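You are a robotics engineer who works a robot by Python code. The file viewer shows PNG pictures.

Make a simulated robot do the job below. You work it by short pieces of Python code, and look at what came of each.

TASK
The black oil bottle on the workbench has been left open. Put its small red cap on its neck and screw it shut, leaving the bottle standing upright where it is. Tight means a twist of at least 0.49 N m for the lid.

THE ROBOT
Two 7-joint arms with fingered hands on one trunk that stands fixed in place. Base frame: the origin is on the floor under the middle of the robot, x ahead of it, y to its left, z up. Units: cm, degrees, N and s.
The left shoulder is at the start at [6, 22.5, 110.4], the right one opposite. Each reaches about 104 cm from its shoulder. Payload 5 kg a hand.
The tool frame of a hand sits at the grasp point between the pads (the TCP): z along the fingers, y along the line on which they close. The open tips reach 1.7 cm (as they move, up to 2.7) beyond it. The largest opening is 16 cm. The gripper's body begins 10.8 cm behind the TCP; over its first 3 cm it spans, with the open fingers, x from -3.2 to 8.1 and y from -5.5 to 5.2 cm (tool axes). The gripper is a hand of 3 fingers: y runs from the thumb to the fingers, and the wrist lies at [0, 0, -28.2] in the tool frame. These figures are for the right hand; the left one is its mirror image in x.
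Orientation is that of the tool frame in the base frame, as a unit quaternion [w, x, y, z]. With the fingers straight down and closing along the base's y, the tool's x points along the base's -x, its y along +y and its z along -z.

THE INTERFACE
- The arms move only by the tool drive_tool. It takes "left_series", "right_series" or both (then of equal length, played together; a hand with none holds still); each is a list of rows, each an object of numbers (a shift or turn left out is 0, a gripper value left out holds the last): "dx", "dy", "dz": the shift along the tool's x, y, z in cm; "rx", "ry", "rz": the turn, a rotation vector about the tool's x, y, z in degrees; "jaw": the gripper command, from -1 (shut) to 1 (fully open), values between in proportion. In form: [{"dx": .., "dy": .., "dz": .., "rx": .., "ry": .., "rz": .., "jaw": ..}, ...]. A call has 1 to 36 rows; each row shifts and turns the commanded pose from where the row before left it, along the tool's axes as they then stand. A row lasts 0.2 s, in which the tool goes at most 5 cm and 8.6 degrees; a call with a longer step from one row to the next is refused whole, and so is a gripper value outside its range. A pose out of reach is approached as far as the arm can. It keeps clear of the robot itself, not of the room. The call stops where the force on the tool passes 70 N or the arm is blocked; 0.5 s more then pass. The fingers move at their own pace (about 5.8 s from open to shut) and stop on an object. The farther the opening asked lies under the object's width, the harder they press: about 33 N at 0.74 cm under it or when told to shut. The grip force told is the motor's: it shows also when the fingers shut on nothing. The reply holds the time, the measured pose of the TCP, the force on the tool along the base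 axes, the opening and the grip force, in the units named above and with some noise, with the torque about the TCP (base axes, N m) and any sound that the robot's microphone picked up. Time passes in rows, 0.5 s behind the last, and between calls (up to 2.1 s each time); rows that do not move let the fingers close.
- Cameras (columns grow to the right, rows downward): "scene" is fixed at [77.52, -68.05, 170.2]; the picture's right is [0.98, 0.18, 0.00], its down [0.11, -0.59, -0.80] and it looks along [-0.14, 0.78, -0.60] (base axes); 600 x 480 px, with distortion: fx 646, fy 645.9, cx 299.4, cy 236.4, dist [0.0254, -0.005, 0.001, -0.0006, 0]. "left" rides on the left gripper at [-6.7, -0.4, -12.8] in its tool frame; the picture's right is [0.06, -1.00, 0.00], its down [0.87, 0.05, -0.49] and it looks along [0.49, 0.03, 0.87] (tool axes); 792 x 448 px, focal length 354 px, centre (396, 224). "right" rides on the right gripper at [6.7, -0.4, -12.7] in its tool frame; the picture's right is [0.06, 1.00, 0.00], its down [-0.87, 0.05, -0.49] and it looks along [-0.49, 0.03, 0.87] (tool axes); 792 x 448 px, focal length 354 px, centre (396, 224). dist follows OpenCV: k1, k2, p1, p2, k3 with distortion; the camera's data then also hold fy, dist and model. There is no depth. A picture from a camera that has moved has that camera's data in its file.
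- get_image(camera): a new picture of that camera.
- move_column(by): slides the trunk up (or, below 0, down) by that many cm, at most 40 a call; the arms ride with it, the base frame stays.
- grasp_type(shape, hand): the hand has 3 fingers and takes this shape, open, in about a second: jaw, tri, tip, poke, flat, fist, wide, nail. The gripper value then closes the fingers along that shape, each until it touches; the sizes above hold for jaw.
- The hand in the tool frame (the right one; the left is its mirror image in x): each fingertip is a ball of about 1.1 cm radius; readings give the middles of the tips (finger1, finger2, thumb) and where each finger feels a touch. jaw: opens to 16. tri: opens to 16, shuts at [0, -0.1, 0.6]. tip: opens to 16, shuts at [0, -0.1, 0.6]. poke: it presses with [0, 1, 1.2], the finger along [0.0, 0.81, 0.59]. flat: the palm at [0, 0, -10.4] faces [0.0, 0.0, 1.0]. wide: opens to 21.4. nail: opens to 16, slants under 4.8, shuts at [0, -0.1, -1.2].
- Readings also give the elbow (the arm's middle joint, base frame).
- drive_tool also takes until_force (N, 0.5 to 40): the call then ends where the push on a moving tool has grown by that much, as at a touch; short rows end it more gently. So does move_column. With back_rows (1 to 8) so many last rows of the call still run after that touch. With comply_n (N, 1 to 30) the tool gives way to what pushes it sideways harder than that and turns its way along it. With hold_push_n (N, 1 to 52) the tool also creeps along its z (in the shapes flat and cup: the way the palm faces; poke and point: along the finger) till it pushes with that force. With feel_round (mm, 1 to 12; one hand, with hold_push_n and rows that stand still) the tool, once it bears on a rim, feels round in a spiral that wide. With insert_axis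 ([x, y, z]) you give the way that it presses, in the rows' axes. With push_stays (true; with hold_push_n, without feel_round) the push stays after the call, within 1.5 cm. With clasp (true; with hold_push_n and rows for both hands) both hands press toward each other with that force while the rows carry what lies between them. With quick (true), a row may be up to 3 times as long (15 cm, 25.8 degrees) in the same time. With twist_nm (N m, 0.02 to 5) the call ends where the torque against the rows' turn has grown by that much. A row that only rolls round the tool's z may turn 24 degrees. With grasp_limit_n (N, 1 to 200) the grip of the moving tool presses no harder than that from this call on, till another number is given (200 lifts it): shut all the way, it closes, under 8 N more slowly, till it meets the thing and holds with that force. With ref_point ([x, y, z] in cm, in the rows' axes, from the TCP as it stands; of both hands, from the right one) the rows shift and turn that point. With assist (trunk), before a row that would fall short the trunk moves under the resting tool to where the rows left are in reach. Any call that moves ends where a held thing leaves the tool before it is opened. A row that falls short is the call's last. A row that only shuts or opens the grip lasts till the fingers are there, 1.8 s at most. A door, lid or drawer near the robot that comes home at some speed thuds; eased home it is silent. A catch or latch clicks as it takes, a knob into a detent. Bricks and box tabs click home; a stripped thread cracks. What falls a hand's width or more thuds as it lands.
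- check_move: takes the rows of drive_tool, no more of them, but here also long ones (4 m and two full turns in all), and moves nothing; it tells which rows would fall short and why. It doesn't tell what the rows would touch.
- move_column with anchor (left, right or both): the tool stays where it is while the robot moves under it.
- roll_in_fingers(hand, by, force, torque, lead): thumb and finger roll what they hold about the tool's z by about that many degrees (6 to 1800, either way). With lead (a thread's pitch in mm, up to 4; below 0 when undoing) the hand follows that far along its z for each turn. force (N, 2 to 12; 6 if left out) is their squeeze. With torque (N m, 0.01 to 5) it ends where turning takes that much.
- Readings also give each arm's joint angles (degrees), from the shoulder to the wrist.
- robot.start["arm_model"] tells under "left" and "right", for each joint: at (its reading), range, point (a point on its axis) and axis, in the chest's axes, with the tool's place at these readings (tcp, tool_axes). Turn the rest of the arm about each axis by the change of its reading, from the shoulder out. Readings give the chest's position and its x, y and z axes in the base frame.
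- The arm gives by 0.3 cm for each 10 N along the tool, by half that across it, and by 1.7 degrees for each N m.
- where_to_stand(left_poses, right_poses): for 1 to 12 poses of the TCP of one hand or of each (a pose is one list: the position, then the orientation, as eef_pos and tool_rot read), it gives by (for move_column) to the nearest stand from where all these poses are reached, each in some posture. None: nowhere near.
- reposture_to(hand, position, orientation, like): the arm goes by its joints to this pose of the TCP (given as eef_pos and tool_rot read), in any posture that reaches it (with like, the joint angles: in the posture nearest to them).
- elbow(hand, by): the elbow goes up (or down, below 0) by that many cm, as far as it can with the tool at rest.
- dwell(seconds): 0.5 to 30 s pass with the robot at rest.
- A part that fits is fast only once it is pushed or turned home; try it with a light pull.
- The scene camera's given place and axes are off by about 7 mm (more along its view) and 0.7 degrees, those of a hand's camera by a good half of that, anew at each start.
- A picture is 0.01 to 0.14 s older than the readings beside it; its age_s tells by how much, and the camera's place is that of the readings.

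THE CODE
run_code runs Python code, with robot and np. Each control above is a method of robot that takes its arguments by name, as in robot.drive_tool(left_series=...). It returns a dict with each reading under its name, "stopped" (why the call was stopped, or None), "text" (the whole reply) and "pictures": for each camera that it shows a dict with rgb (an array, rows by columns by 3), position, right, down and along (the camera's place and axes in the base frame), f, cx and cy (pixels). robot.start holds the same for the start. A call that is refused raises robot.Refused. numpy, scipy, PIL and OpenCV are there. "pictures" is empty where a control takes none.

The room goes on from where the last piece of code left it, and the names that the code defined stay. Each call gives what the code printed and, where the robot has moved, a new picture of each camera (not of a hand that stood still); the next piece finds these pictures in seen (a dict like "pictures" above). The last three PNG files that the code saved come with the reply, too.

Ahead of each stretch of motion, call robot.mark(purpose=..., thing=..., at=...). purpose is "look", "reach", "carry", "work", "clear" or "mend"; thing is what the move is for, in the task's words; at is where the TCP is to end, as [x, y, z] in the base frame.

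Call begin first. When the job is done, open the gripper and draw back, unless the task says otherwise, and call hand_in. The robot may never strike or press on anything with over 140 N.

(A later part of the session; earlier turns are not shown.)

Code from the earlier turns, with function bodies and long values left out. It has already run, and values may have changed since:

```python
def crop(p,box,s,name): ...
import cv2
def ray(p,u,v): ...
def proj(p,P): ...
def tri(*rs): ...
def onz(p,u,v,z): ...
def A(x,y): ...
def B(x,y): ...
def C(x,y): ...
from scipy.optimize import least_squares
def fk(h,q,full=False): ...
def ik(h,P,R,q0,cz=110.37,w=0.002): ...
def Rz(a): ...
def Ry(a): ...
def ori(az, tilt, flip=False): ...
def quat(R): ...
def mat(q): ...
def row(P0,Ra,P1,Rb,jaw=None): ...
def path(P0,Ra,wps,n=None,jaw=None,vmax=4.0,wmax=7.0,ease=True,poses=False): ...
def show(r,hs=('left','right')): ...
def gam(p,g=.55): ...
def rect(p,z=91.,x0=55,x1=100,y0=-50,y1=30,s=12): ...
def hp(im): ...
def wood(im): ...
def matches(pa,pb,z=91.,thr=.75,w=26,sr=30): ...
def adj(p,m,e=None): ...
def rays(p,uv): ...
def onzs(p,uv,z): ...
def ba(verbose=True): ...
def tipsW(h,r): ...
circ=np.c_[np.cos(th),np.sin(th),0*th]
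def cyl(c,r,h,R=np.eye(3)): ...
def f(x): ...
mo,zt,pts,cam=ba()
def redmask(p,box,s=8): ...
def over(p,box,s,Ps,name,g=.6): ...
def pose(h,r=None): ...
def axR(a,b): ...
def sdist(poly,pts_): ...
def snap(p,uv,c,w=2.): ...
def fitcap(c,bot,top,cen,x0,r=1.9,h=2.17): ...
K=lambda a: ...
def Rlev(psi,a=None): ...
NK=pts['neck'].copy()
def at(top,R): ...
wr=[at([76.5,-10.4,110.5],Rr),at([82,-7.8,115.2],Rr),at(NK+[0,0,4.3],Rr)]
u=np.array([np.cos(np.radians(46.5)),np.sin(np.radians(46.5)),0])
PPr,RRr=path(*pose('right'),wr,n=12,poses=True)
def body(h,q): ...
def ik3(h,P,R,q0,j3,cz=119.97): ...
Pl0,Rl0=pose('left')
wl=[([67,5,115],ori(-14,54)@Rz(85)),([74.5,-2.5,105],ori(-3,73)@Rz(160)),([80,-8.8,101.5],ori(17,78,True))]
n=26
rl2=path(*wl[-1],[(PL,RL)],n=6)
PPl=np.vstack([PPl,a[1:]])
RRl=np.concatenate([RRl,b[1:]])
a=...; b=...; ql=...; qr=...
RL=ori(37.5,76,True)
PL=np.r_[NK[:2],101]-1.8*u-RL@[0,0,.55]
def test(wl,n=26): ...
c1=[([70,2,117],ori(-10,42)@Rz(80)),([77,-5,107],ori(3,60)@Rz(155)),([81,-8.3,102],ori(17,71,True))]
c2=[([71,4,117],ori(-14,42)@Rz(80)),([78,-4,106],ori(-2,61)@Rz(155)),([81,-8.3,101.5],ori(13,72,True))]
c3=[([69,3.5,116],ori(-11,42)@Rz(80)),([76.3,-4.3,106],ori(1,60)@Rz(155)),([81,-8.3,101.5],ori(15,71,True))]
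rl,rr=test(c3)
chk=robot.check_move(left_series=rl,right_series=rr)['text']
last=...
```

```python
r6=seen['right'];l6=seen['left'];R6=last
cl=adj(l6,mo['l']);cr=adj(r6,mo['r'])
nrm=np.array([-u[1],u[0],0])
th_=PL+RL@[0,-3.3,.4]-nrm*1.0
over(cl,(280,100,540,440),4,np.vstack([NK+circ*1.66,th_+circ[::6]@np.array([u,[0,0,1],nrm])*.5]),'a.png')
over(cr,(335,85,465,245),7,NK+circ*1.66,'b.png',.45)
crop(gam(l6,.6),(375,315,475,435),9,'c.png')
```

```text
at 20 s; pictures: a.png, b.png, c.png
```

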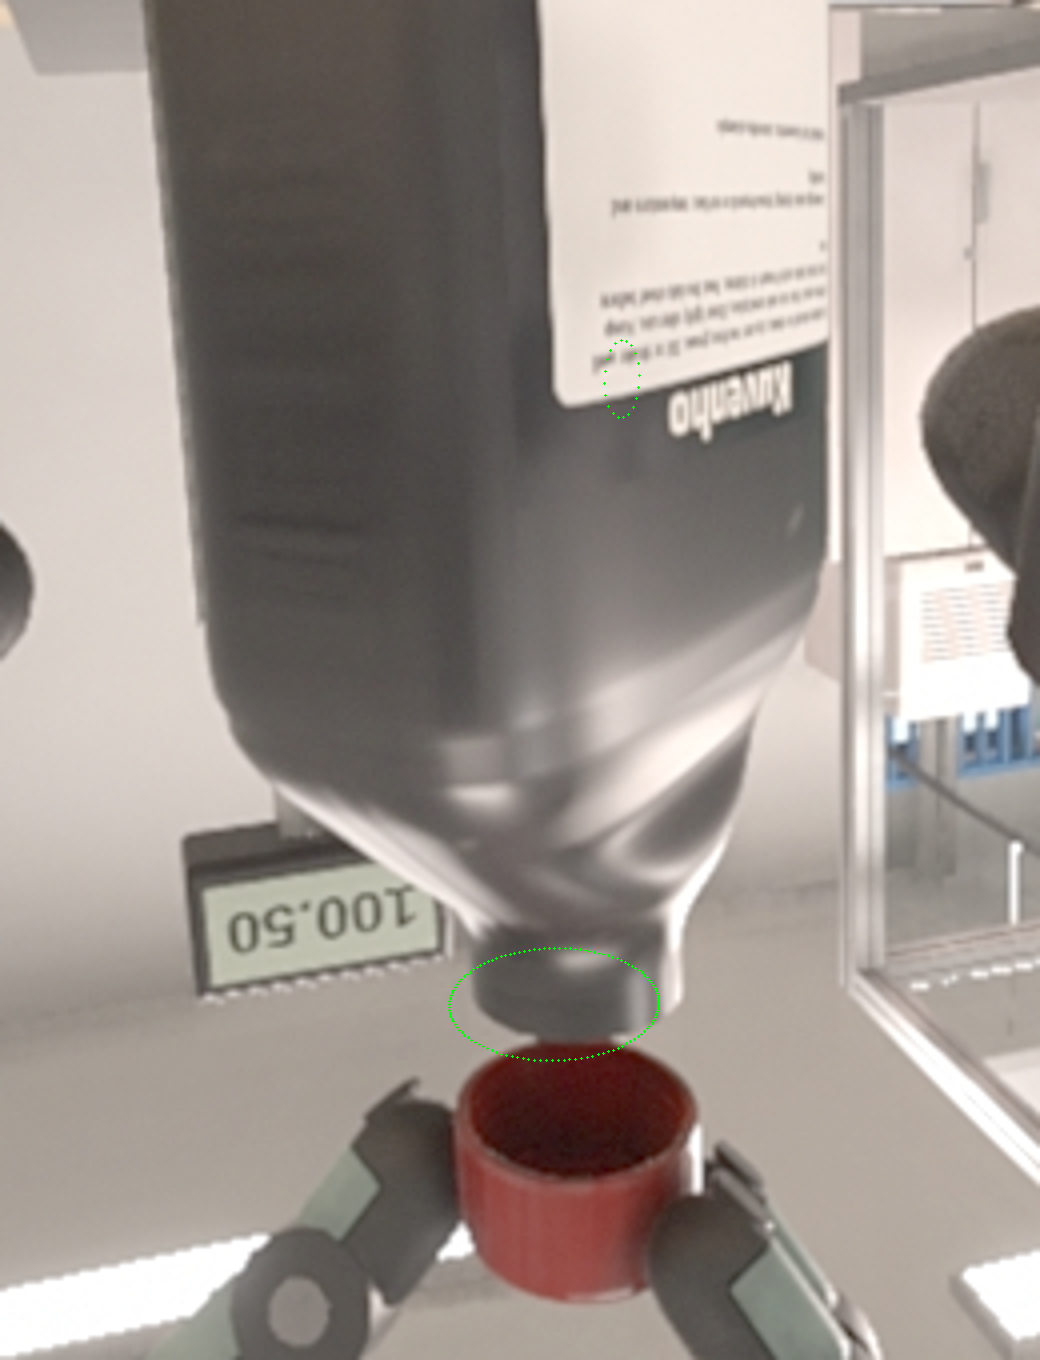

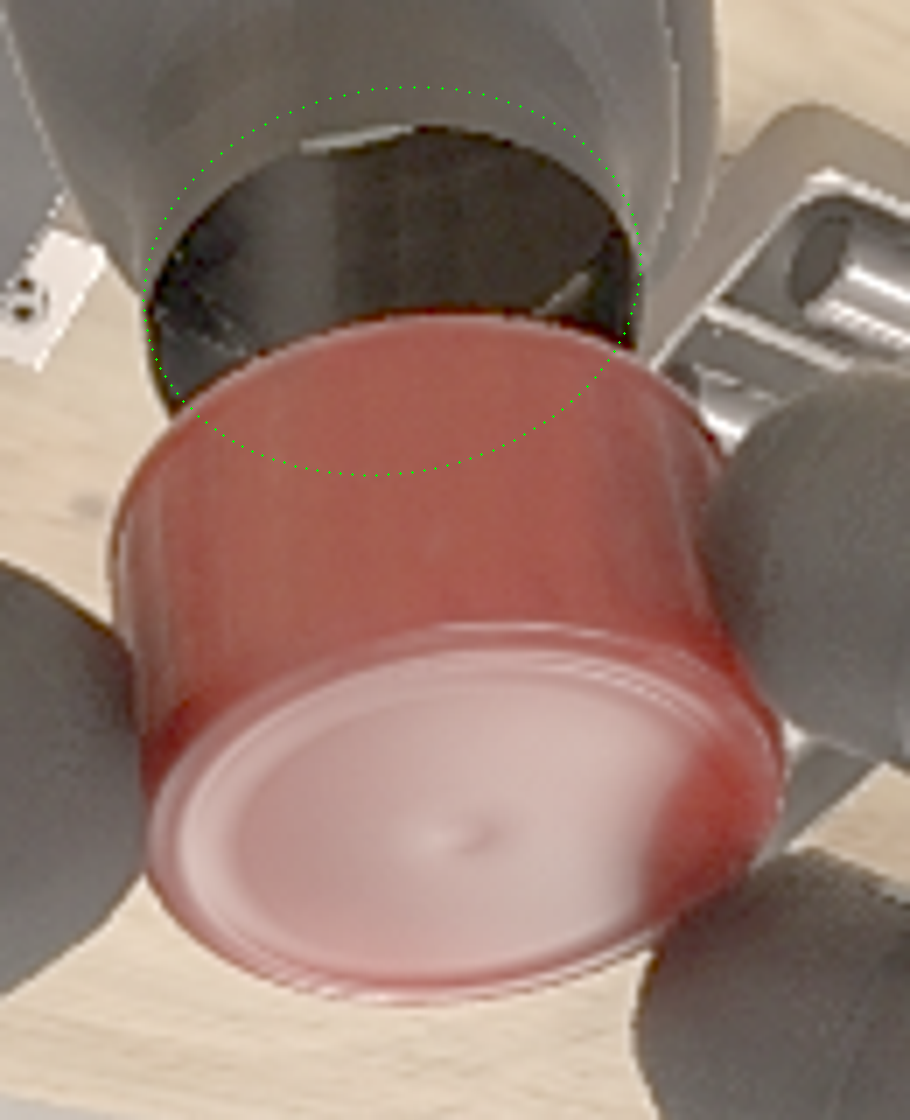

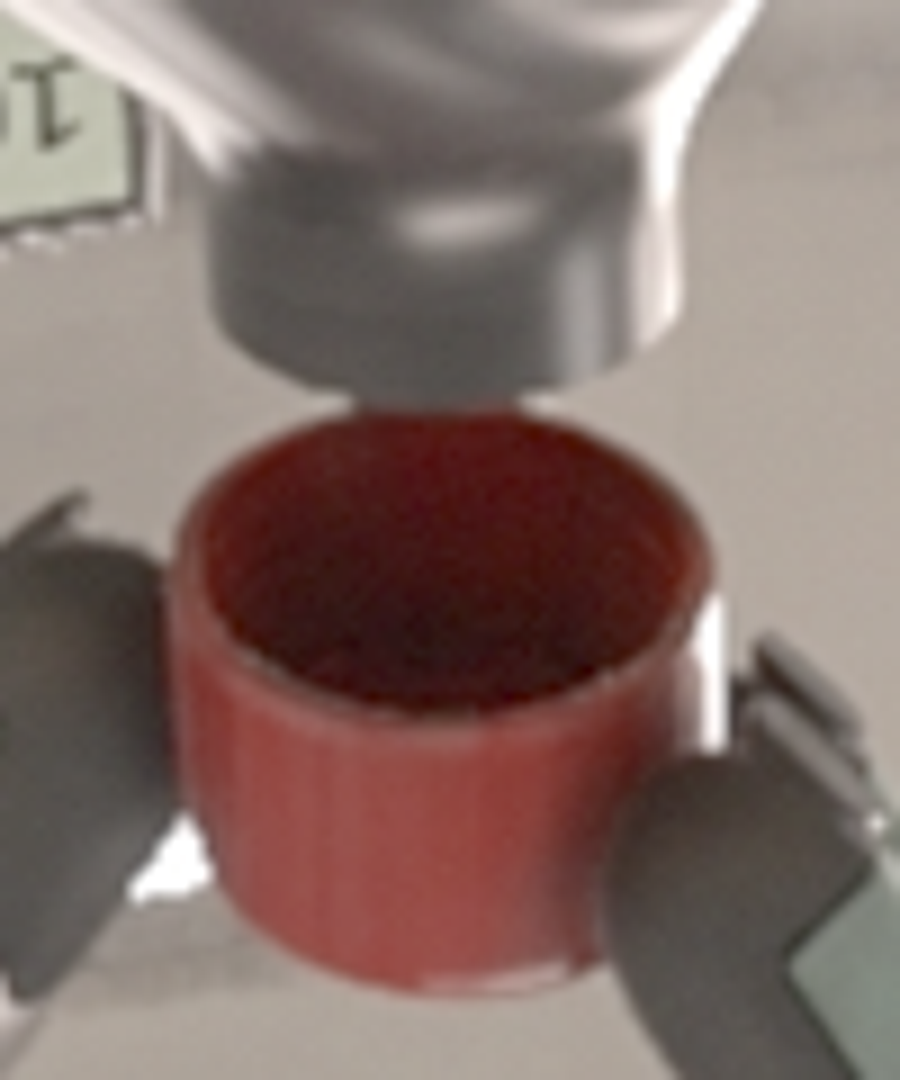

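```python
PL2=PL+.7*u+.1*nrm+[0,0,-.3]
robot.mark(purpose="reach",thing="black oil bottle",at=[float(v) for v in PL2])
rows=path(*pose('left'),[(PL2,RL)],n=7,jaw=-0.12)
chk=robot.check_move(left_series=rows)['text'];print(chk)
if chk.startswith('every'):
    last=robot.drive_tool(left_series=rows+[dict(jaw=-1.)]+[dict(dx=0.)]*2);show(last);print(pose('left')[0],PL2)
```

```text
every row is in reach
left fingertips at the last pose, as now bent (base frame): [[89.6, -10.9, 99.2], [90.2, -10.5, 102.1], [82.5, -1.3, 100.7]]
t 23.0 stopped: None
  left_eef_pos: [86.0, -6.42, 100.78]
  left_tool_rot: [-0.196, 0.745, 0.251, 0.586]
  left_wrist_force: [0.9, -0.9, 0.4]
  left_mean force: [0.39, -0.14, 0.04]
  left_moment: [-0.04, 0.01, 0.02]
  left_finger_gap: 5.26
  left_grasp_force: 33.2
  left_shape: tip
  left_fingertips: [[-1.5, 3.63, 0.56], [1.5, 3.61, 0.55], [0.04, -3.7, 0.39]]
  left_touch: [[-1.63, 3.01, 0.53], [1.5, 2.91, 0.55], [0.0, -2.82, 0.6]]
  left_joint angles: [-42.0, 99.2, -32.7, 31.6, -87.9, 77.8, 0.3]
  left_elbow: [36.37, -4.07, 119.46]
  right_eef_pos: [87.08, -5.7, 115.44]
  right_tool_rot: [0.211, -0.228, 0.941, 0.132]
  right_wrist_force: [0.2, -0.2, -0.2]
  right_mean force: [-0.08, -0.2, 0.1]
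  right_moment: [0.02, 0.02, 0.0]
  right_finger_gap: 3.29
  right_grasp_force: 22.5
  right_shape: jaw
  right_fingertips: [[1.54, 2.57, 0.55], [-1.49, 2.44, 0.56], [0.02, -2.5, 0.41]]
  right_touch: [[1.13, 1.82, 0.63], [-1.04, 2.02, 0.9], [0.03, -1.71, 0.38]]
  right_joint angles: [-7.5, 62.5, 11.8, 32.2, -36.3, 78.5, -128.3]
  right_elbow: [43.13, -22.26, 136.27]
  left joints allow a turn about the tool's z of: [170.0, -170.0]
  trunk travel left (down, up): [-58.8, 0.2]
  chest position: [0.04, 0.03, 119.99]
[ 85.9   -6.42 100.75] [ 85.87  -6.38 100.83]
at 23 s; pictures: scene, left
```

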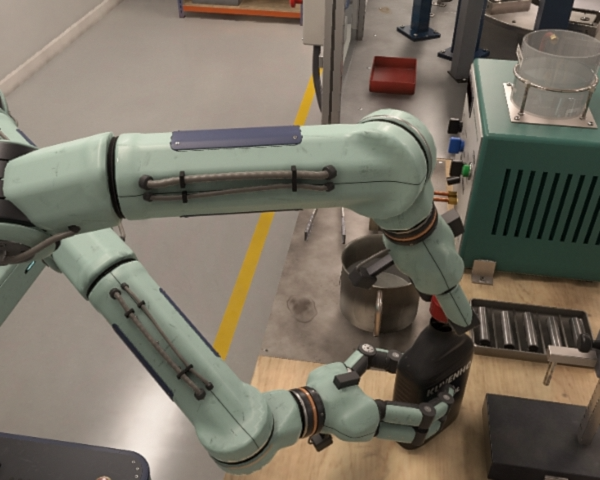

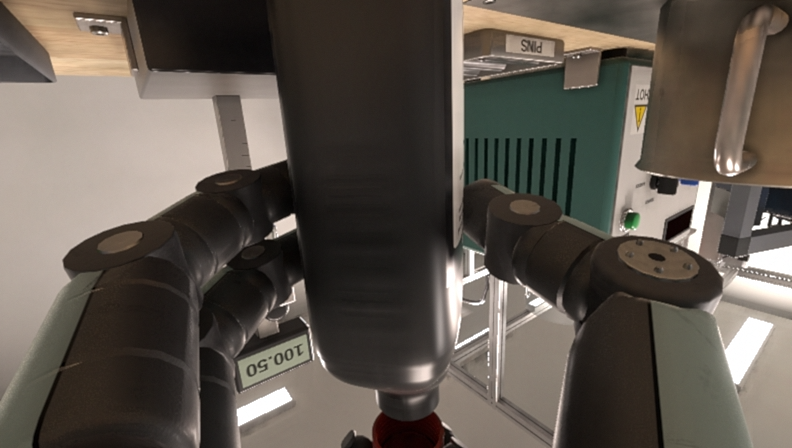

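```python
l7=seen['left'];r7=robot.get_image(camera='right')['pictures']['right'];R7=last
g6,g7=[np.sqrt(cv2.cvtColor(np.asarray(p['rgb']).astype('uint8'),cv2.COLOR_RGB2GRAY).astype('float32')) for p in (r6,r7)]
K7=lambda a:np.array(a,float)/7-.5+[335,85]
K9=lambda a:np.array(a,float)/9-.5+[375,315]
nk_r=K7([(152,372),(144,310),(165,255),(215,198),(275,157),(450,126),(520,143),(590,190),(630,245),(641,300)])
n6=snap(r6,nk_r,K7((393,320)),1.5);n7=snap(r7,nk_r,K7((393,320)),1.5);print('neck moved px',(n7-n6).T)
cb=snap(r7,K7([(112,550),(135,478),(240,367),(330,328),(450,312),(570,328),(665,380)]),K7((430,660)),1.5)
ct=snap(r7,K7([(175,925),(240,970),(320,996),(420,1001),(520,988),(620,957),(782,760)]),K7((460,710)),1.5)
nk_l=K9([(214,305),(240,345),(280,375),(330,396),(560,390),(620,368),(670,325)]);side_l=K9([(208,230),(680,230)])
cb_l=K9([(168,575),(190,520),(240,465),(320,420),(560,420),(640,465),(700,535),(716,580)])
cbn_l=K9([(230,680),(330,725),(440,738),(560,722),(650,680)])
ct_l=K9([(240,930),(310,970),(380,990),(470,996),(570,978)])
cr=adj(r7,mo['r'])
def dcirc(c,C3,q):
    uv=proj(c,C3);return sdist(cv2.convexHull(uv.astype('float32'))[:,0],q)
def ff(x):
    nk=x[:3];top=x[3:6];R=axR(*x[6:8]);c=adj(l6,mo['l']+x[8:14]);rn,rc,h=x[14:17]
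    return np.r_[dcirc(cr,nk+circ*rn,n6)/.4,dcirc(cr,cyl(top,rc,h,R),np.vstack([cb,ct]))/.4,(proj(cr,top-.04*R[:,2])[0]-K7((464,834)))/.8,
      dcirc(c,nk+circ*rn,nk_l)/.5,dcirc(c,np.vstack([nk+circ*rn,nk+circ*rn-[0,0,1.5]]),side_l)/.5,
      dcirc(c,cyl(top,rc,h,R),np.vstack([cb_l,ct_l]))/.5,dcirc(c,top+(circ*rc-[0,0,h])@R.T,cbn_l)/1.,
      x[8:14]/[.25,.25,.25,.3,.3,.3],(x[14:17]-[1.66,1.9,2.17])/[.03,.02,.04]]
x0=np.r_[NK,NK+[0,0,4.3],0,0,np.zeros(6),1.66,1.9,2.17];st=np.r_[[.01]*6,.2,.2,[.01]*3,[.03]*3,[.01]*3]
s=least_squares(ff,x0,jac=lambda x:np.array([(ff(x+d)-ff(x-d))/2/d.sum() for d in np.diag(st)]).T)
x=s.x;print(x,np.sqrt((s.fun**2).mean()));print(np.sqrt(np.diag(np.linalg.inv(s.jac.T@s.jac))))
Rc=axR(*x[6:8]);print('cap mouth - neck',x[3:6]-Rc[:,2]*x[16]-x[:3])
P,R=pose('right');print(P,R.T@(r7['position']-P),R.T@(x[3:6]-P),R.T@Rc[:,2]);X7=x.copy()
over(cr,(335,85,465,245),7,np.vstack([x[:3]+circ*x[14],cyl(x[3:6],x[15],x[16],Rc)]),'b.png',.45)
over(adj(l6,mo['l']+x[8:14]),(375,315,475,435),9,np.vstack([x[:3]+circ*x[14],cyl(x[3:6],x[15],x[16],Rc)]),'c.png')
over(adj(l7,mo['l']+x[8:14]),(345,358,475,448),8,np.vstack([x[:3]+circ*x[14],cyl(x[3:6],x[15],x[16],Rc)]),'a.png')
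```

```text
neck moved px [[ 1.33  1.28  0.97  0.87 -0.51 -0.05  0.34  0.49  1.05  0.75]
 [-0.29  0.05  0.28  0.59 -0.7   0.16 -0.47 -0.33 -0.33 -0.06]]
[ 87.27  -5.27 111.29  87.19  -5.44 115.54   0.33   1.38  -0.3    0.21
  -0.15  -0.18  -0.17  -0.02   1.67   1.91   2.14] 0.8312548331510515
[0.06 0.05 0.08 0.06 0.05 0.06 0.54 0.61 0.11 0.16 0.13 0.26 0.27 0.23
 0.01 0.01 0.02]
cap mouth - neck [-0.13 -0.15  2.11]
[ 87.09  -5.75 115.4 ] [  6.6   -0.55 -12.83] [-0.25  0.24  0.02] [-0.47  0.14 -0.87]
at 23 s; pictures: b.png, c.png, a.png
```

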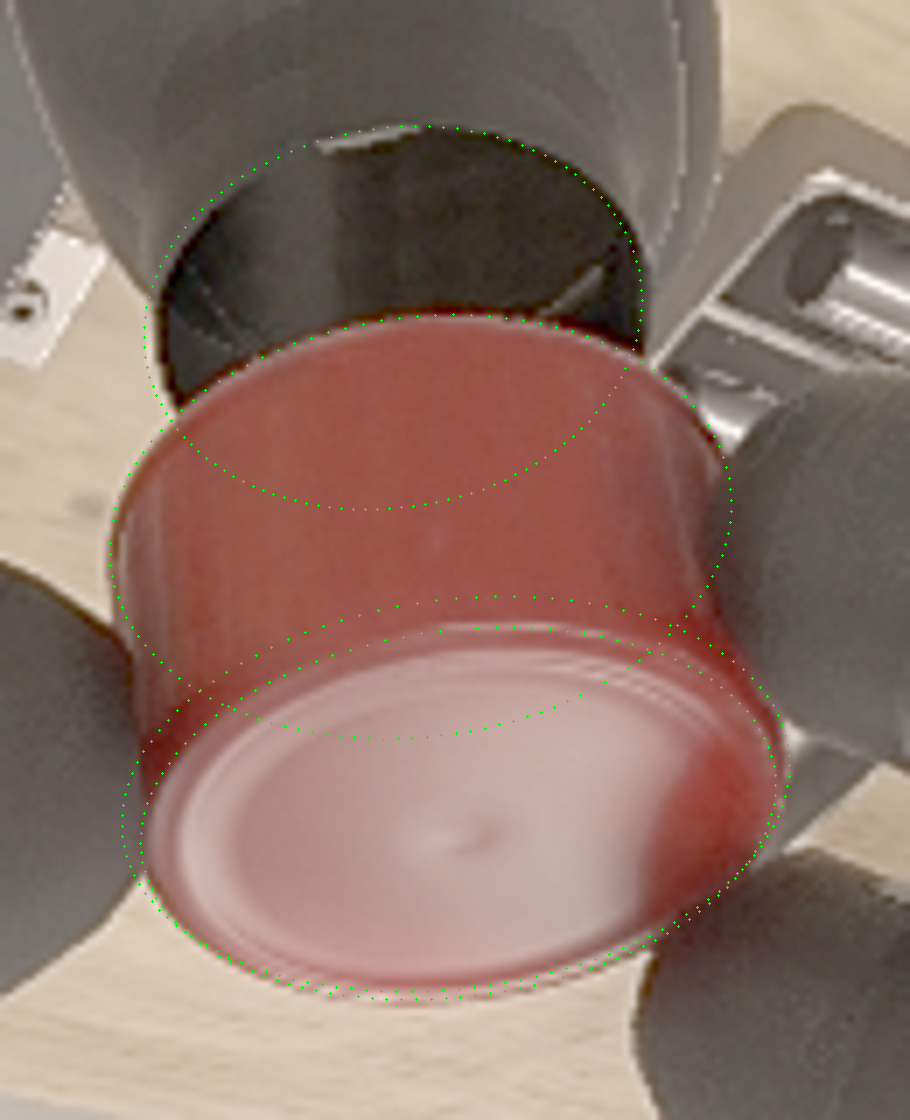

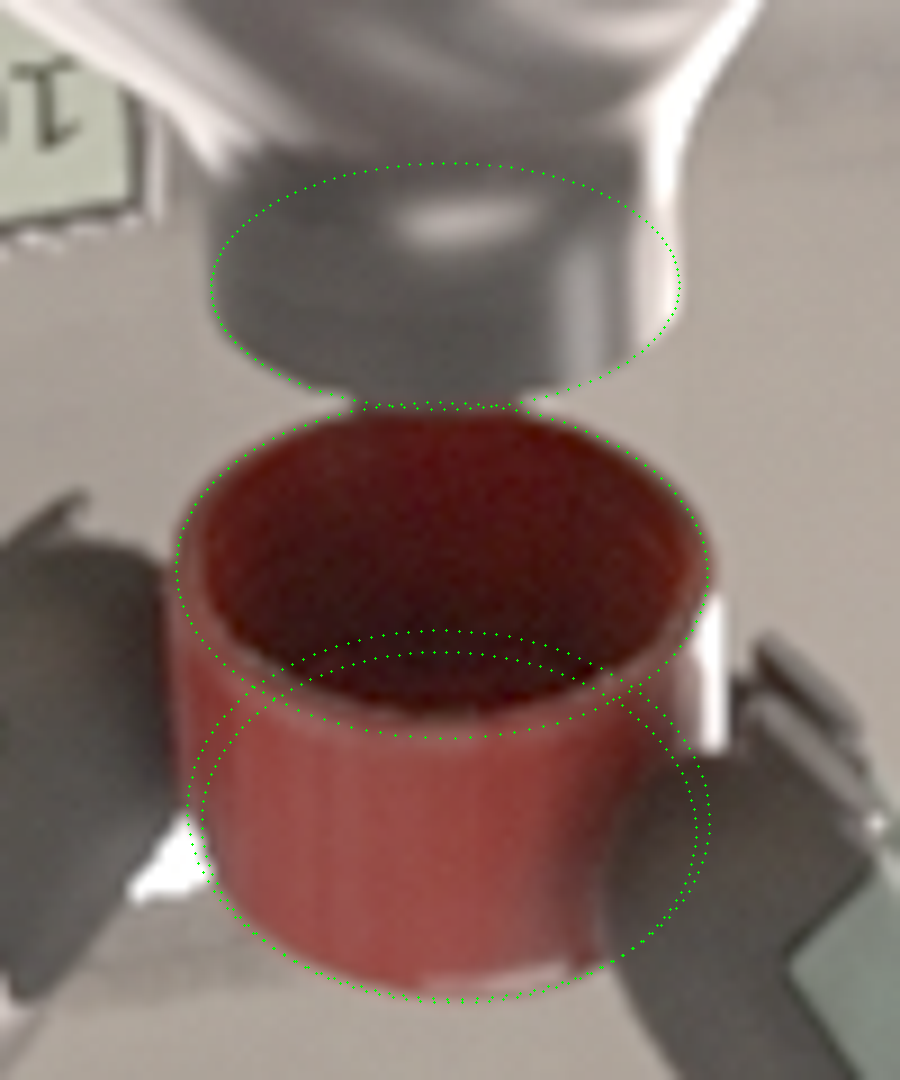

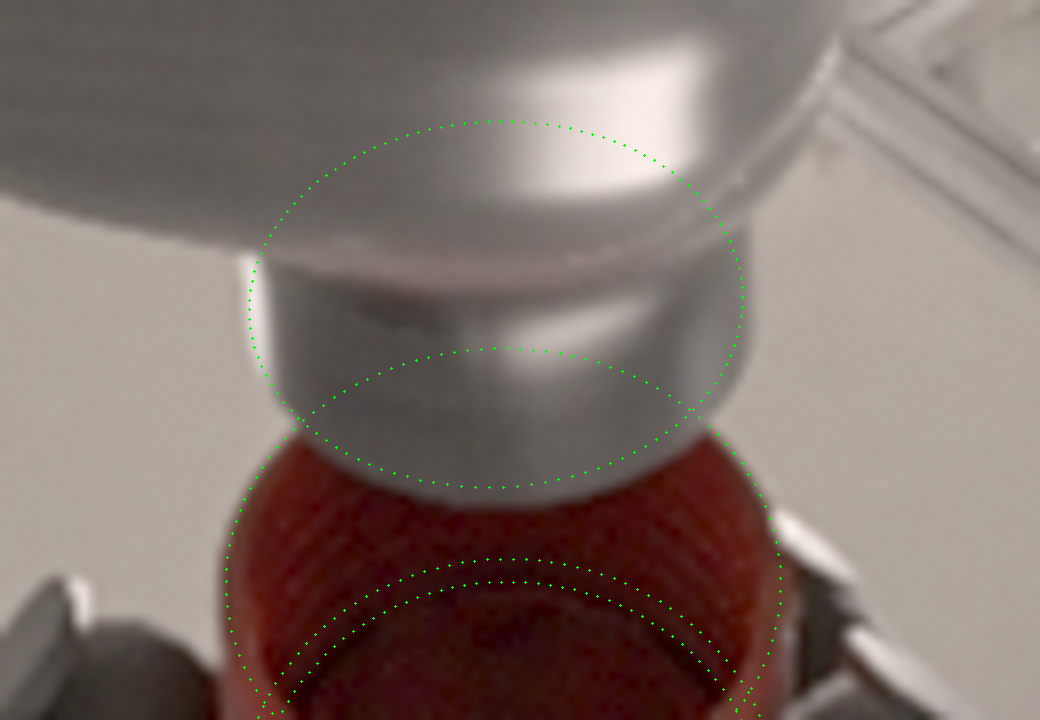

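```python
P,R=pose('right');top_t=R.T@(X7[3:6]-P);a_t=R.T@Rc[:,2]
NK=X7[:3]+[-.03,.06,0];Rr=Rlev(44)
tgt=at(NK+[0,0,2.14+.25],Rr)
robot.mark(purpose="carry",thing="small red cap",at=[float(v) for v in tgt[0]-[0,0,1.2]])
last=robot.drive_tool(right_series=path(P,R,[tgt],n=5),until_force=3);show(last,('right',));print(pose('right')[0],tgt[0])
r8=robot.get_image(camera='right')['pictures']['right'];l8=robot.get_image(camera='left')['pictures']['left']
mod=np.vstack([NK+circ*1.67,cyl(NK+[0,0,2.39],1.91,2.14)])
over(adj(r8,mo['r']),(335,85,465,245),7,mod,'b.png',.45)
over(adj(l8,mo['l']+X7[8:14]),(345,358,475,448),8,mod,'a.png')
```

```text
t 24.4 stopped: None
  right_eef_pos: [87.25, -5.46, 113.63]
  right_tool_rot: [0.222, -0.234, 0.938, 0.128]
  right_wrist_force: [-0.8, -1.1, 0.3]
  right_moment: [-0.02, 0.02, 0.01]
  right_finger_gap: 3.29
  right_grasp_force: 22.4
  right_shape: jaw
  right_fingertips: [[1.54, 2.57, 0.55], [-1.49, 2.44, 0.56], [0.02, -2.5, 0.41]]
  right_touch: [[1.12, 1.87, 0.55], [-1.14, 2.08, 0.95], [-0.06, -1.71, 0.34]]
  right_joint angles: [-6.3, 60.6, 12.7, 39.5, -35.0, 70.6, -125.4]
  right_elbow: [42.4, -23.31, 136.92]
  right joints allow a turn about the tool's z of: [320.0, -50.0]
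  trunk travel left (down, up): [-58.8, 0.2]
  chest position: [0.04, 0.04, 119.99]
[ 87.2  -5.5 113.6] [ 87.15  -5.52 113.54]
at 24 s; pictures: scene, right, b.png, a.png
```

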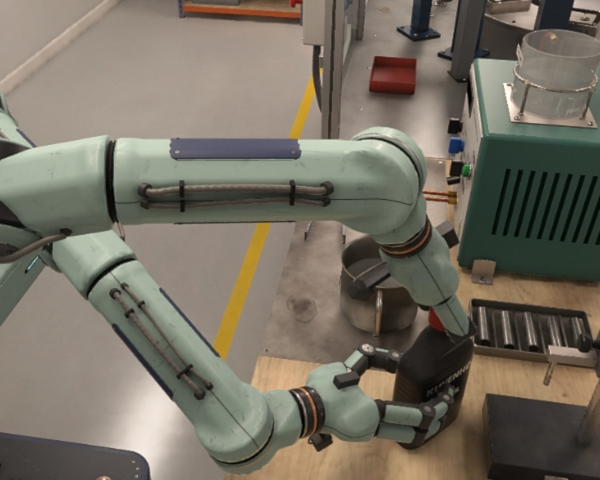

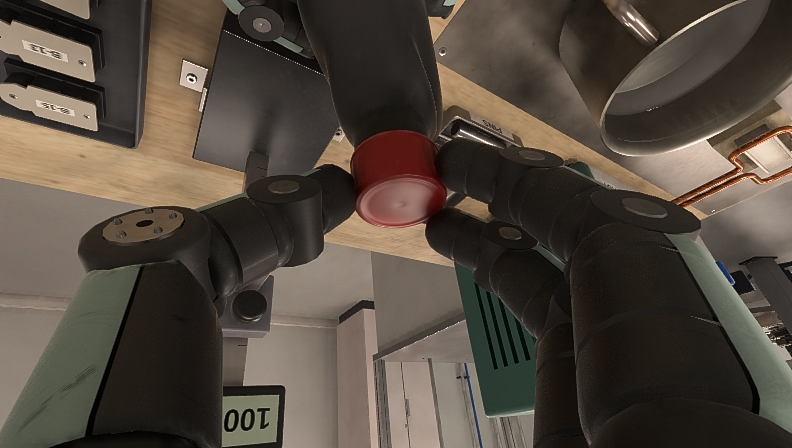

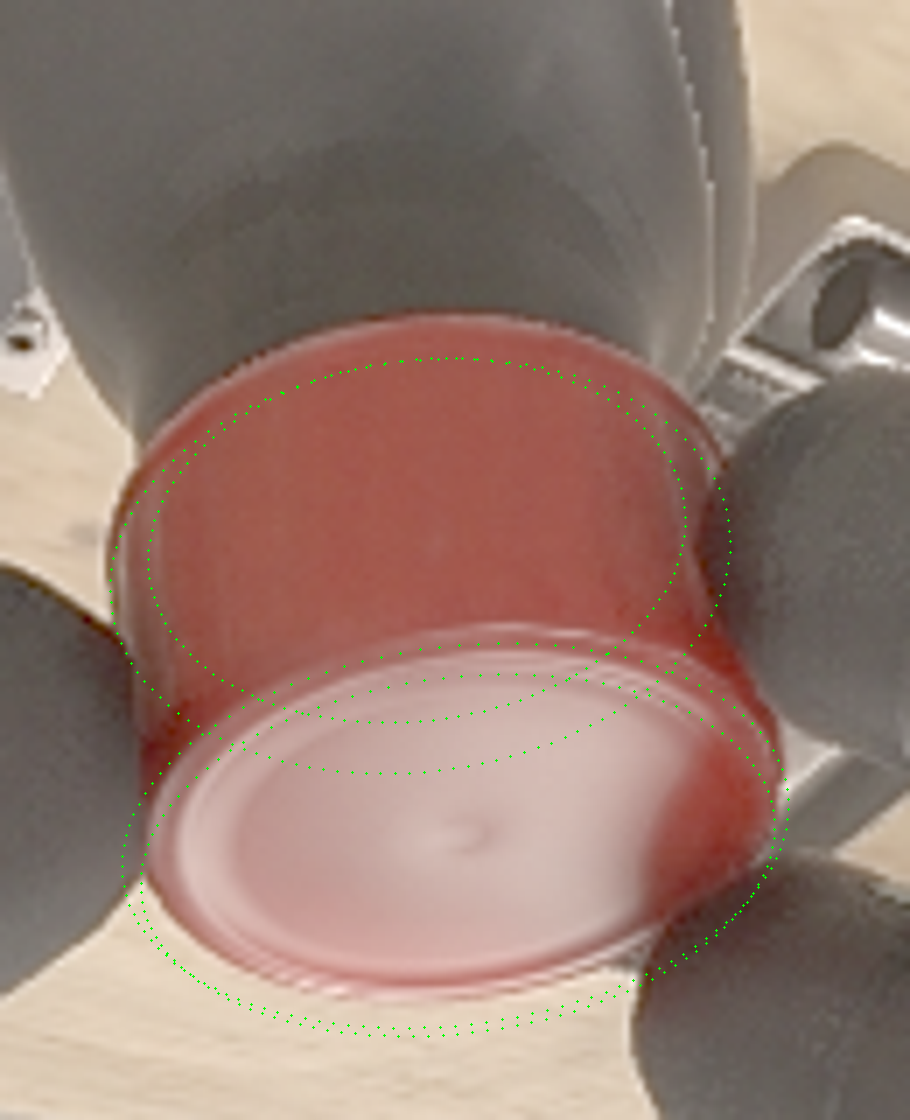

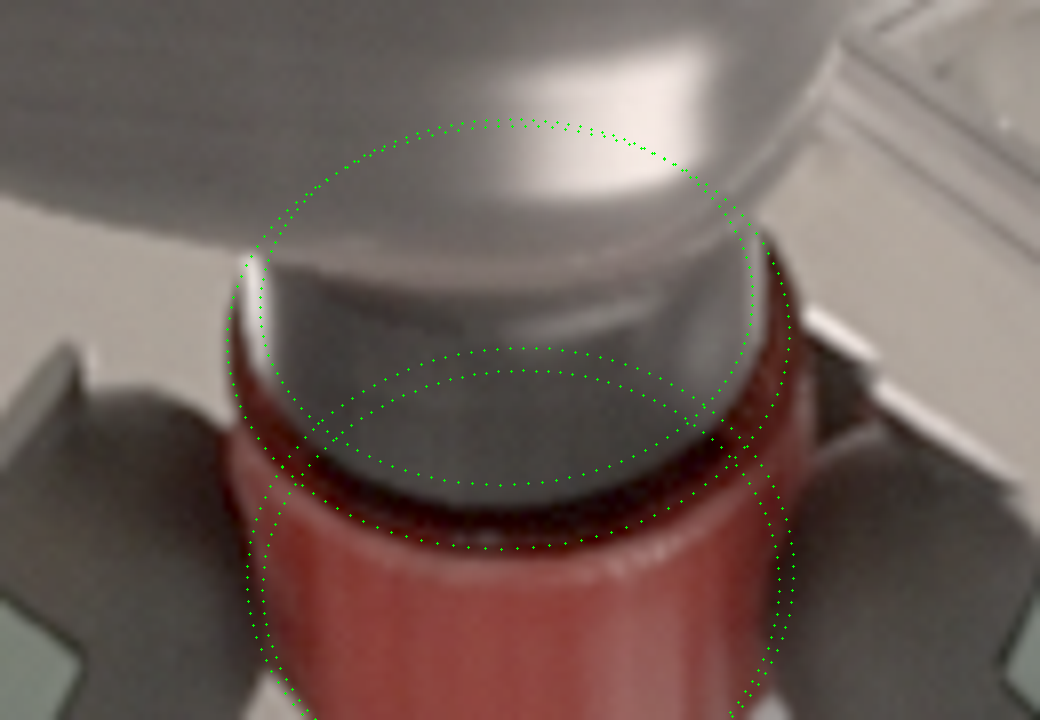

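```python
P,R=pose('right');Pb=P.copy()
rows=path(P,R,[(P+[.02,-.04,-.25],R)],n=2,ease=False)+path(P,R,[(P+[0,0,-1.7],R)],n=15,ease=False)
last=robot.drive_tool(right_series=rows,until_force=3);show(last);print(pose('right')[0]-Pb)
def look():
    global rN,lN
    rN=robot.get_image(camera='right')['pictures']['right'];lN=robot.get_image(camera='left')['pictures']['left']
    crop(gam(rN,.45),(315,85,485,255),6,'b.png');crop(gam(lN),(335,358,485,448),7,'a.png')
look()
```

```text
t 26.4 stopped: stopped in row 7 (right hand): the force on the tool changed by as much as was asked; the commanded pose now lies on the row's line, as far along as the tool got
  left_eef_pos: [86.01, -6.42, 100.78]
  left_tool_rot: [-0.196, 0.745, 0.251, 0.586]
  left_wrist_force: [0.5, -0.1, 0.1]
  left_moment: [0.01, 0.04, -0.05]
  left_finger_gap: 5.26
  left_grasp_force: 33.2
  left_shape: tip
  left_fingertips: [[-1.5, 3.63, 0.56], [1.5, 3.61, 0.55], [0.04, -3.7, 0.39]]
  left_touch: [[-1.58, 2.97, 0.44], [1.5, 2.91, 0.45], [0.0, -2.84, 0.62]]
  left_joint angles: [-42.0, 99.1, -32.7, 31.8, -87.9, 77.6, 0.4]
  left_elbow: [36.37, -4.07, 119.46]
  right_eef_pos: [87.23, -5.58, 112.93]
  right_tool_rot: [0.223, -0.234, 0.938, 0.128]
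  right_wrist_force: [-1.6, 0.7, 1.4]
  right_moment: [0.04, 0.0, 0.04]
  right_finger_gap: 3.22
  right_grasp_force: 27.1
  right_shape: jaw
  right_fingertips: [[1.48, 2.52, 0.44], [-1.46, 2.46, 0.5], [0.02, -2.5, 0.41]]
  right_touch: [[1.19, 1.88, 0.62], [-1.11, 1.94, 0.97], [-0.02, -1.71, 0.42]]
  right_joint angles: [-6.0, 60.7, 12.9, 40.1, -34.7, 69.7, -125.2]
  right_elbow: [42.38, -23.73, 137.03]
  right joints allow a turn about the tool's z of: [320.0, -50.0]
  trunk travel left (down, up): [-58.8, 0.2]
  chest position: [0.03, 0.04, 119.99]
  stopped in row 7 (right hand): the force on the tool changed by as much as was asked; the commanded pose now lies on the row's line, as far along as the tool got
[ 0.02 -0.02 -0.57]
at 26 s; pictures: scene, right, b.png, a.png
```

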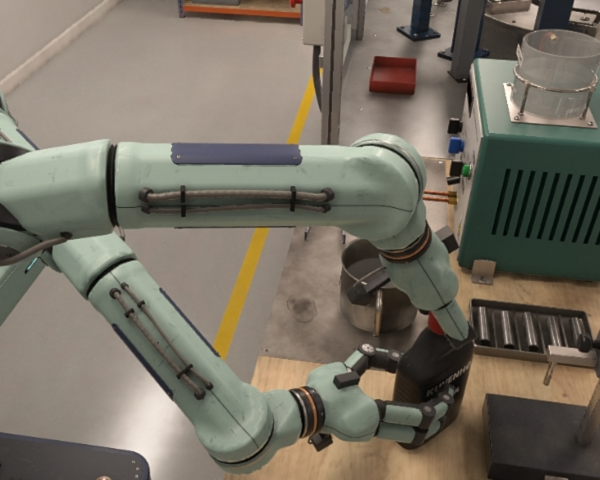

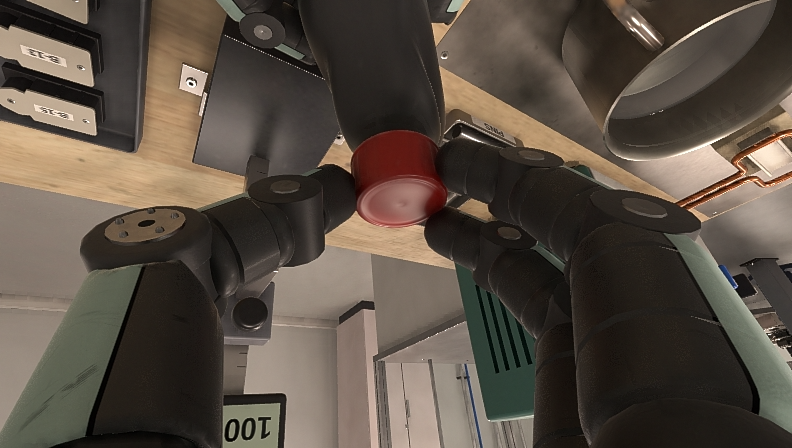

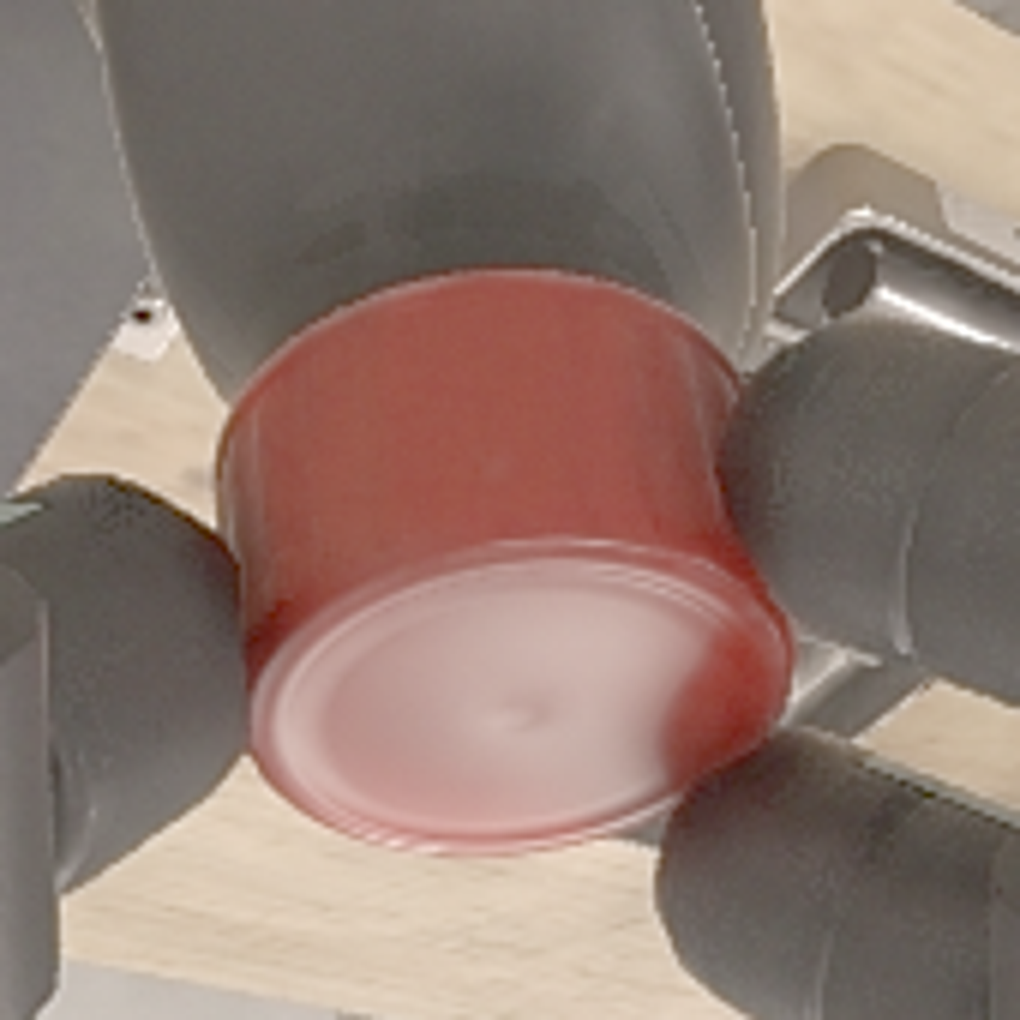

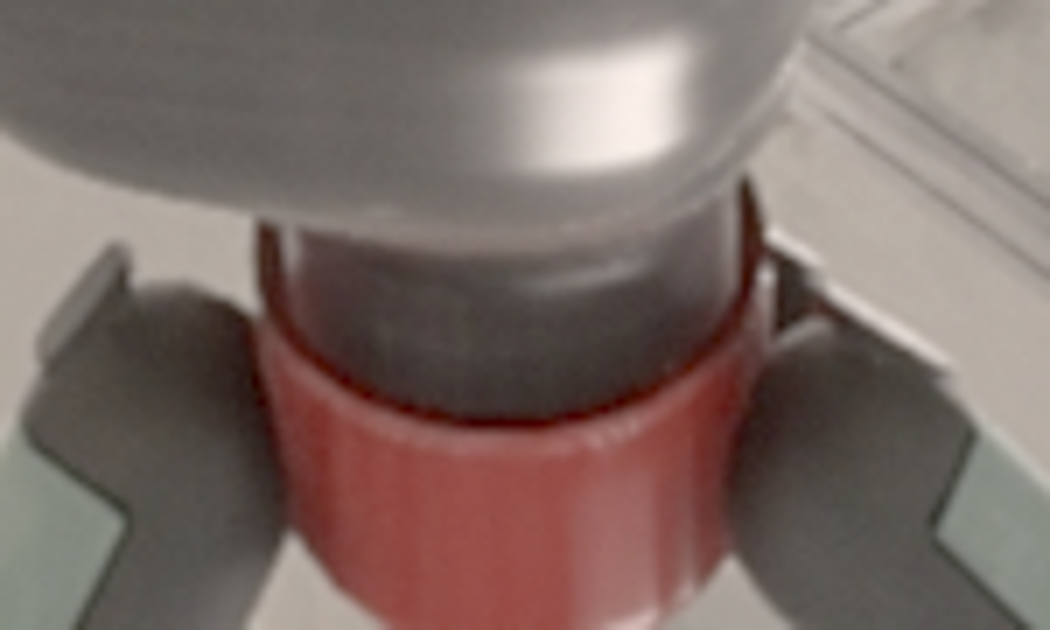

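```python
P,R=pose('right')
robot.mark(purpose="work",thing="small red cap",at=[float(v) for v in P-[0,0,.3]])
dn=[float(v) for v in R.T@[0,0,-1.]]
try:
    last=robot.drive_tool(right_series=[dict(dx=0.)]*5,hold_push_n=5,insert_axis=dn);show(last,('right',));print(pose('right')[0]-Pb);look()
except robot.Refused as e:print(e)
```

```text
t 27.6 stopped: None
  right_eef_pos: [87.25, -5.6, 112.91]
  right_tool_rot: [0.224, -0.234, 0.937, 0.129]
  right_wrist_force: [-2.9, -0.5, 5.4]
  right_mean force: [-2.06, 0.19, 3.81]
  right_moment: [0.06, 0.03, 0.01]
  right_finger_gap: 3.19
  right_grasp_force: 27.6
  right_shape: jaw
  right_fingertips: [[1.53, 2.72, 0.5], [-1.52, 2.49, 0.49], [0.02, -2.5, 0.41]]
  right_touch: [[1.17, 1.88, 0.61], [-1.14, 2.06, 1.03], [0.0, -1.59, 0.35]]
  right_joint angles: [-5.8, 60.7, 13.0, 40.2, -34.6, 69.5, -125.2]
  right_elbow: [42.85, -24.06, 136.92]
  right joints allow a turn about the tool's z of: [320.0, -50.0]
  trunk travel left (down, up): [-58.8, 0.2]
  chest position: [-0.0, 0.04, 119.99]
[ 0.06 -0.11 -0.63]
at 28 s; pictures: scene, b.png, a.png
```

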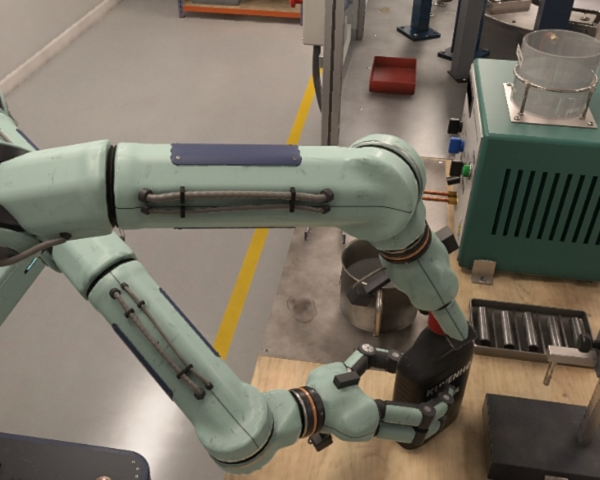

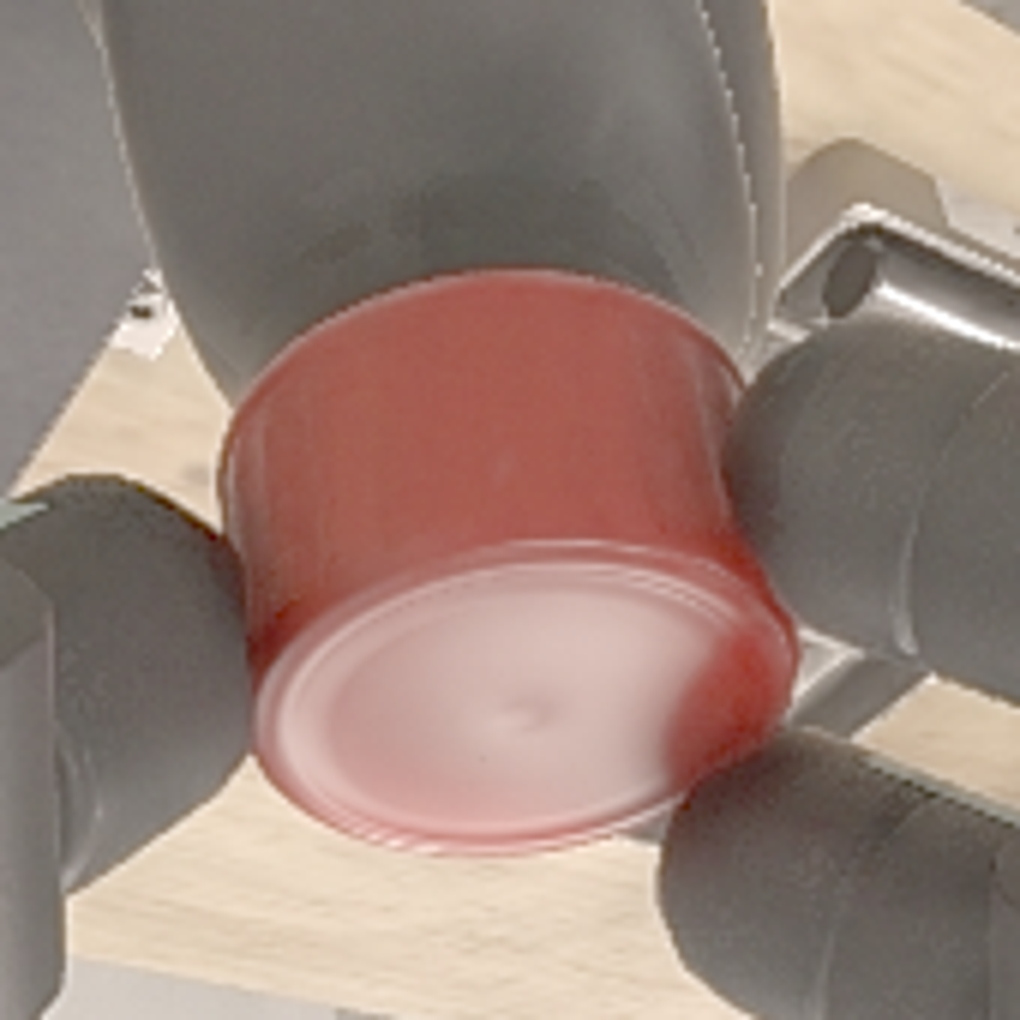

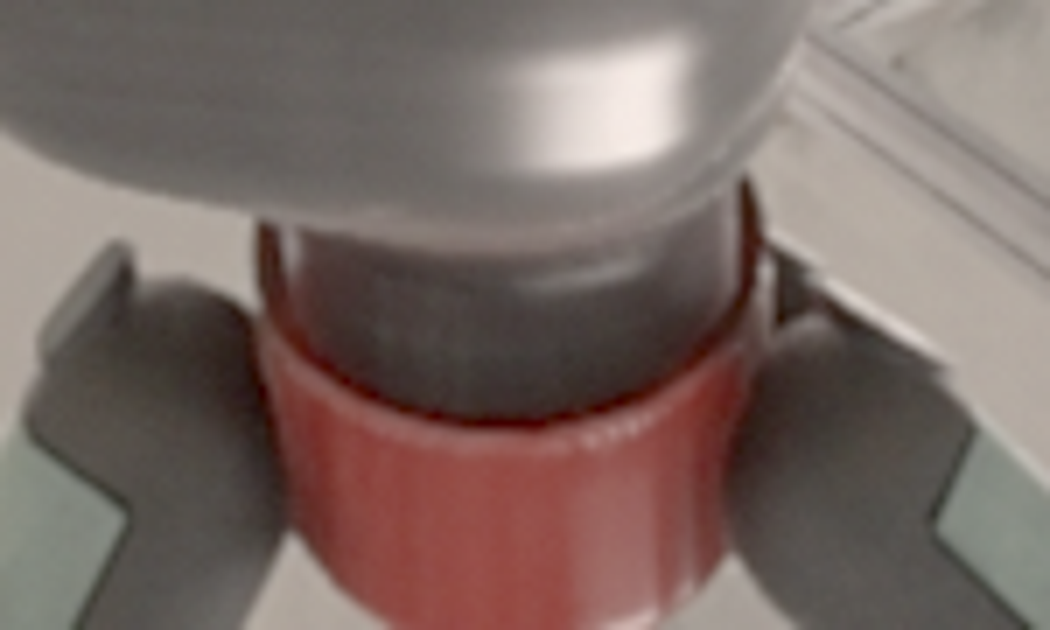

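```python
P,R=pose('right');ax_t=np.array([-.2,.35,.16]);AX=P+R@ax_t;print(AX)
def turn(P,R,c,ang,n,pitch=.3,jaw=None,ease=True):
    uu=np.linspace(0,1,n+1)
    if ease:uu=.6*uu+.4*(3*uu**2-2*uu**3)
    ps=[(c+Rz(-ang*t)@(P-c)-[0,0,pitch*ang*t/360],Rz(-ang*t)@R) for t in uu]
    return [row(*ps[i],*ps[i+1],jaw) for i in range(n)]
for ang in (76,72,68,64):
    rows=turn(P,R,AX,ang,12);chk=robot.check_move(right_series=rows)['text'];print(ang,chk.split('\n')[0])
    if chk.startswith('every'):break
ang-=3;rows=turn(P,R,AX,ang,12)
robot.mark(purpose="work",thing="small red cap",at=[float(v) for v in P])
last=robot.drive_tool(right_series=rows,twist_nm=.4);show(last);print(pose('right')[0]-Pb);look()
```

```text
[ 87.3   -5.18 112.97]
76 every row is in reach
t 30.3 stopped: None
  left_eef_pos: [85.99, -6.42, 100.78]
  left_tool_rot: [-0.195, 0.746, 0.25, 0.585]
  left_wrist_force: [1.9, -0.8, 0.5]
  left_moment: [0.03, 0.05, -0.08]
  left_finger_gap: 5.26
  left_grasp_force: 33.8
  left_shape: tip
  left_fingertips: [[-1.5, 3.63, 0.56], [1.5, 3.61, 0.55], [0.04, -3.7, 0.39]]
  left_touch: [[-1.52, 3.03, 0.49], [1.48, 2.91, 0.51], [0.05, -2.78, 0.56]]
  left_joint angles: [-42.0, 99.0, -32.7, 31.9, -87.9, 77.5, 0.6]
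  left_elbow: [36.54, -4.11, 119.74]
  right_eef_pos: [86.84, -5.22, 112.8]
  right_tool_rot: [0.259, 0.369, 0.892, -0.028]
  right_wrist_force: [-1.3, 0.5, 5.0]
  right_moment: [-0.02, -0.05, 0.05]
  right_finger_gap: 3.17
  right_grasp_force: 26.6
  right_shape: jaw
  right_fingertips: [[1.53, 2.72, 0.5], [-1.46, 2.41, 0.54], [0.02, -2.5, 0.41]]
  right_touch: [[1.23, 1.9, 0.59], [-1.03, 2.06, 0.95], [0.07, -1.6, 0.34]]
  right_joint angles: [-28.7, 69.2, -22.6, 33.9, -43.8, 77.7, -42.2]
  right_elbow: [40.57, -9.93, 136.15]
  right joints allow a turn about the tool's z of: [230.0, -130.0]
  trunk travel left (down, up): [-58.8, 0.2]
  chest position: [-0.0, 0.07, 119.99]
[-0.38  0.29 -0.79]
at 30 s; pictures: scene, right, b.png, a.png
```

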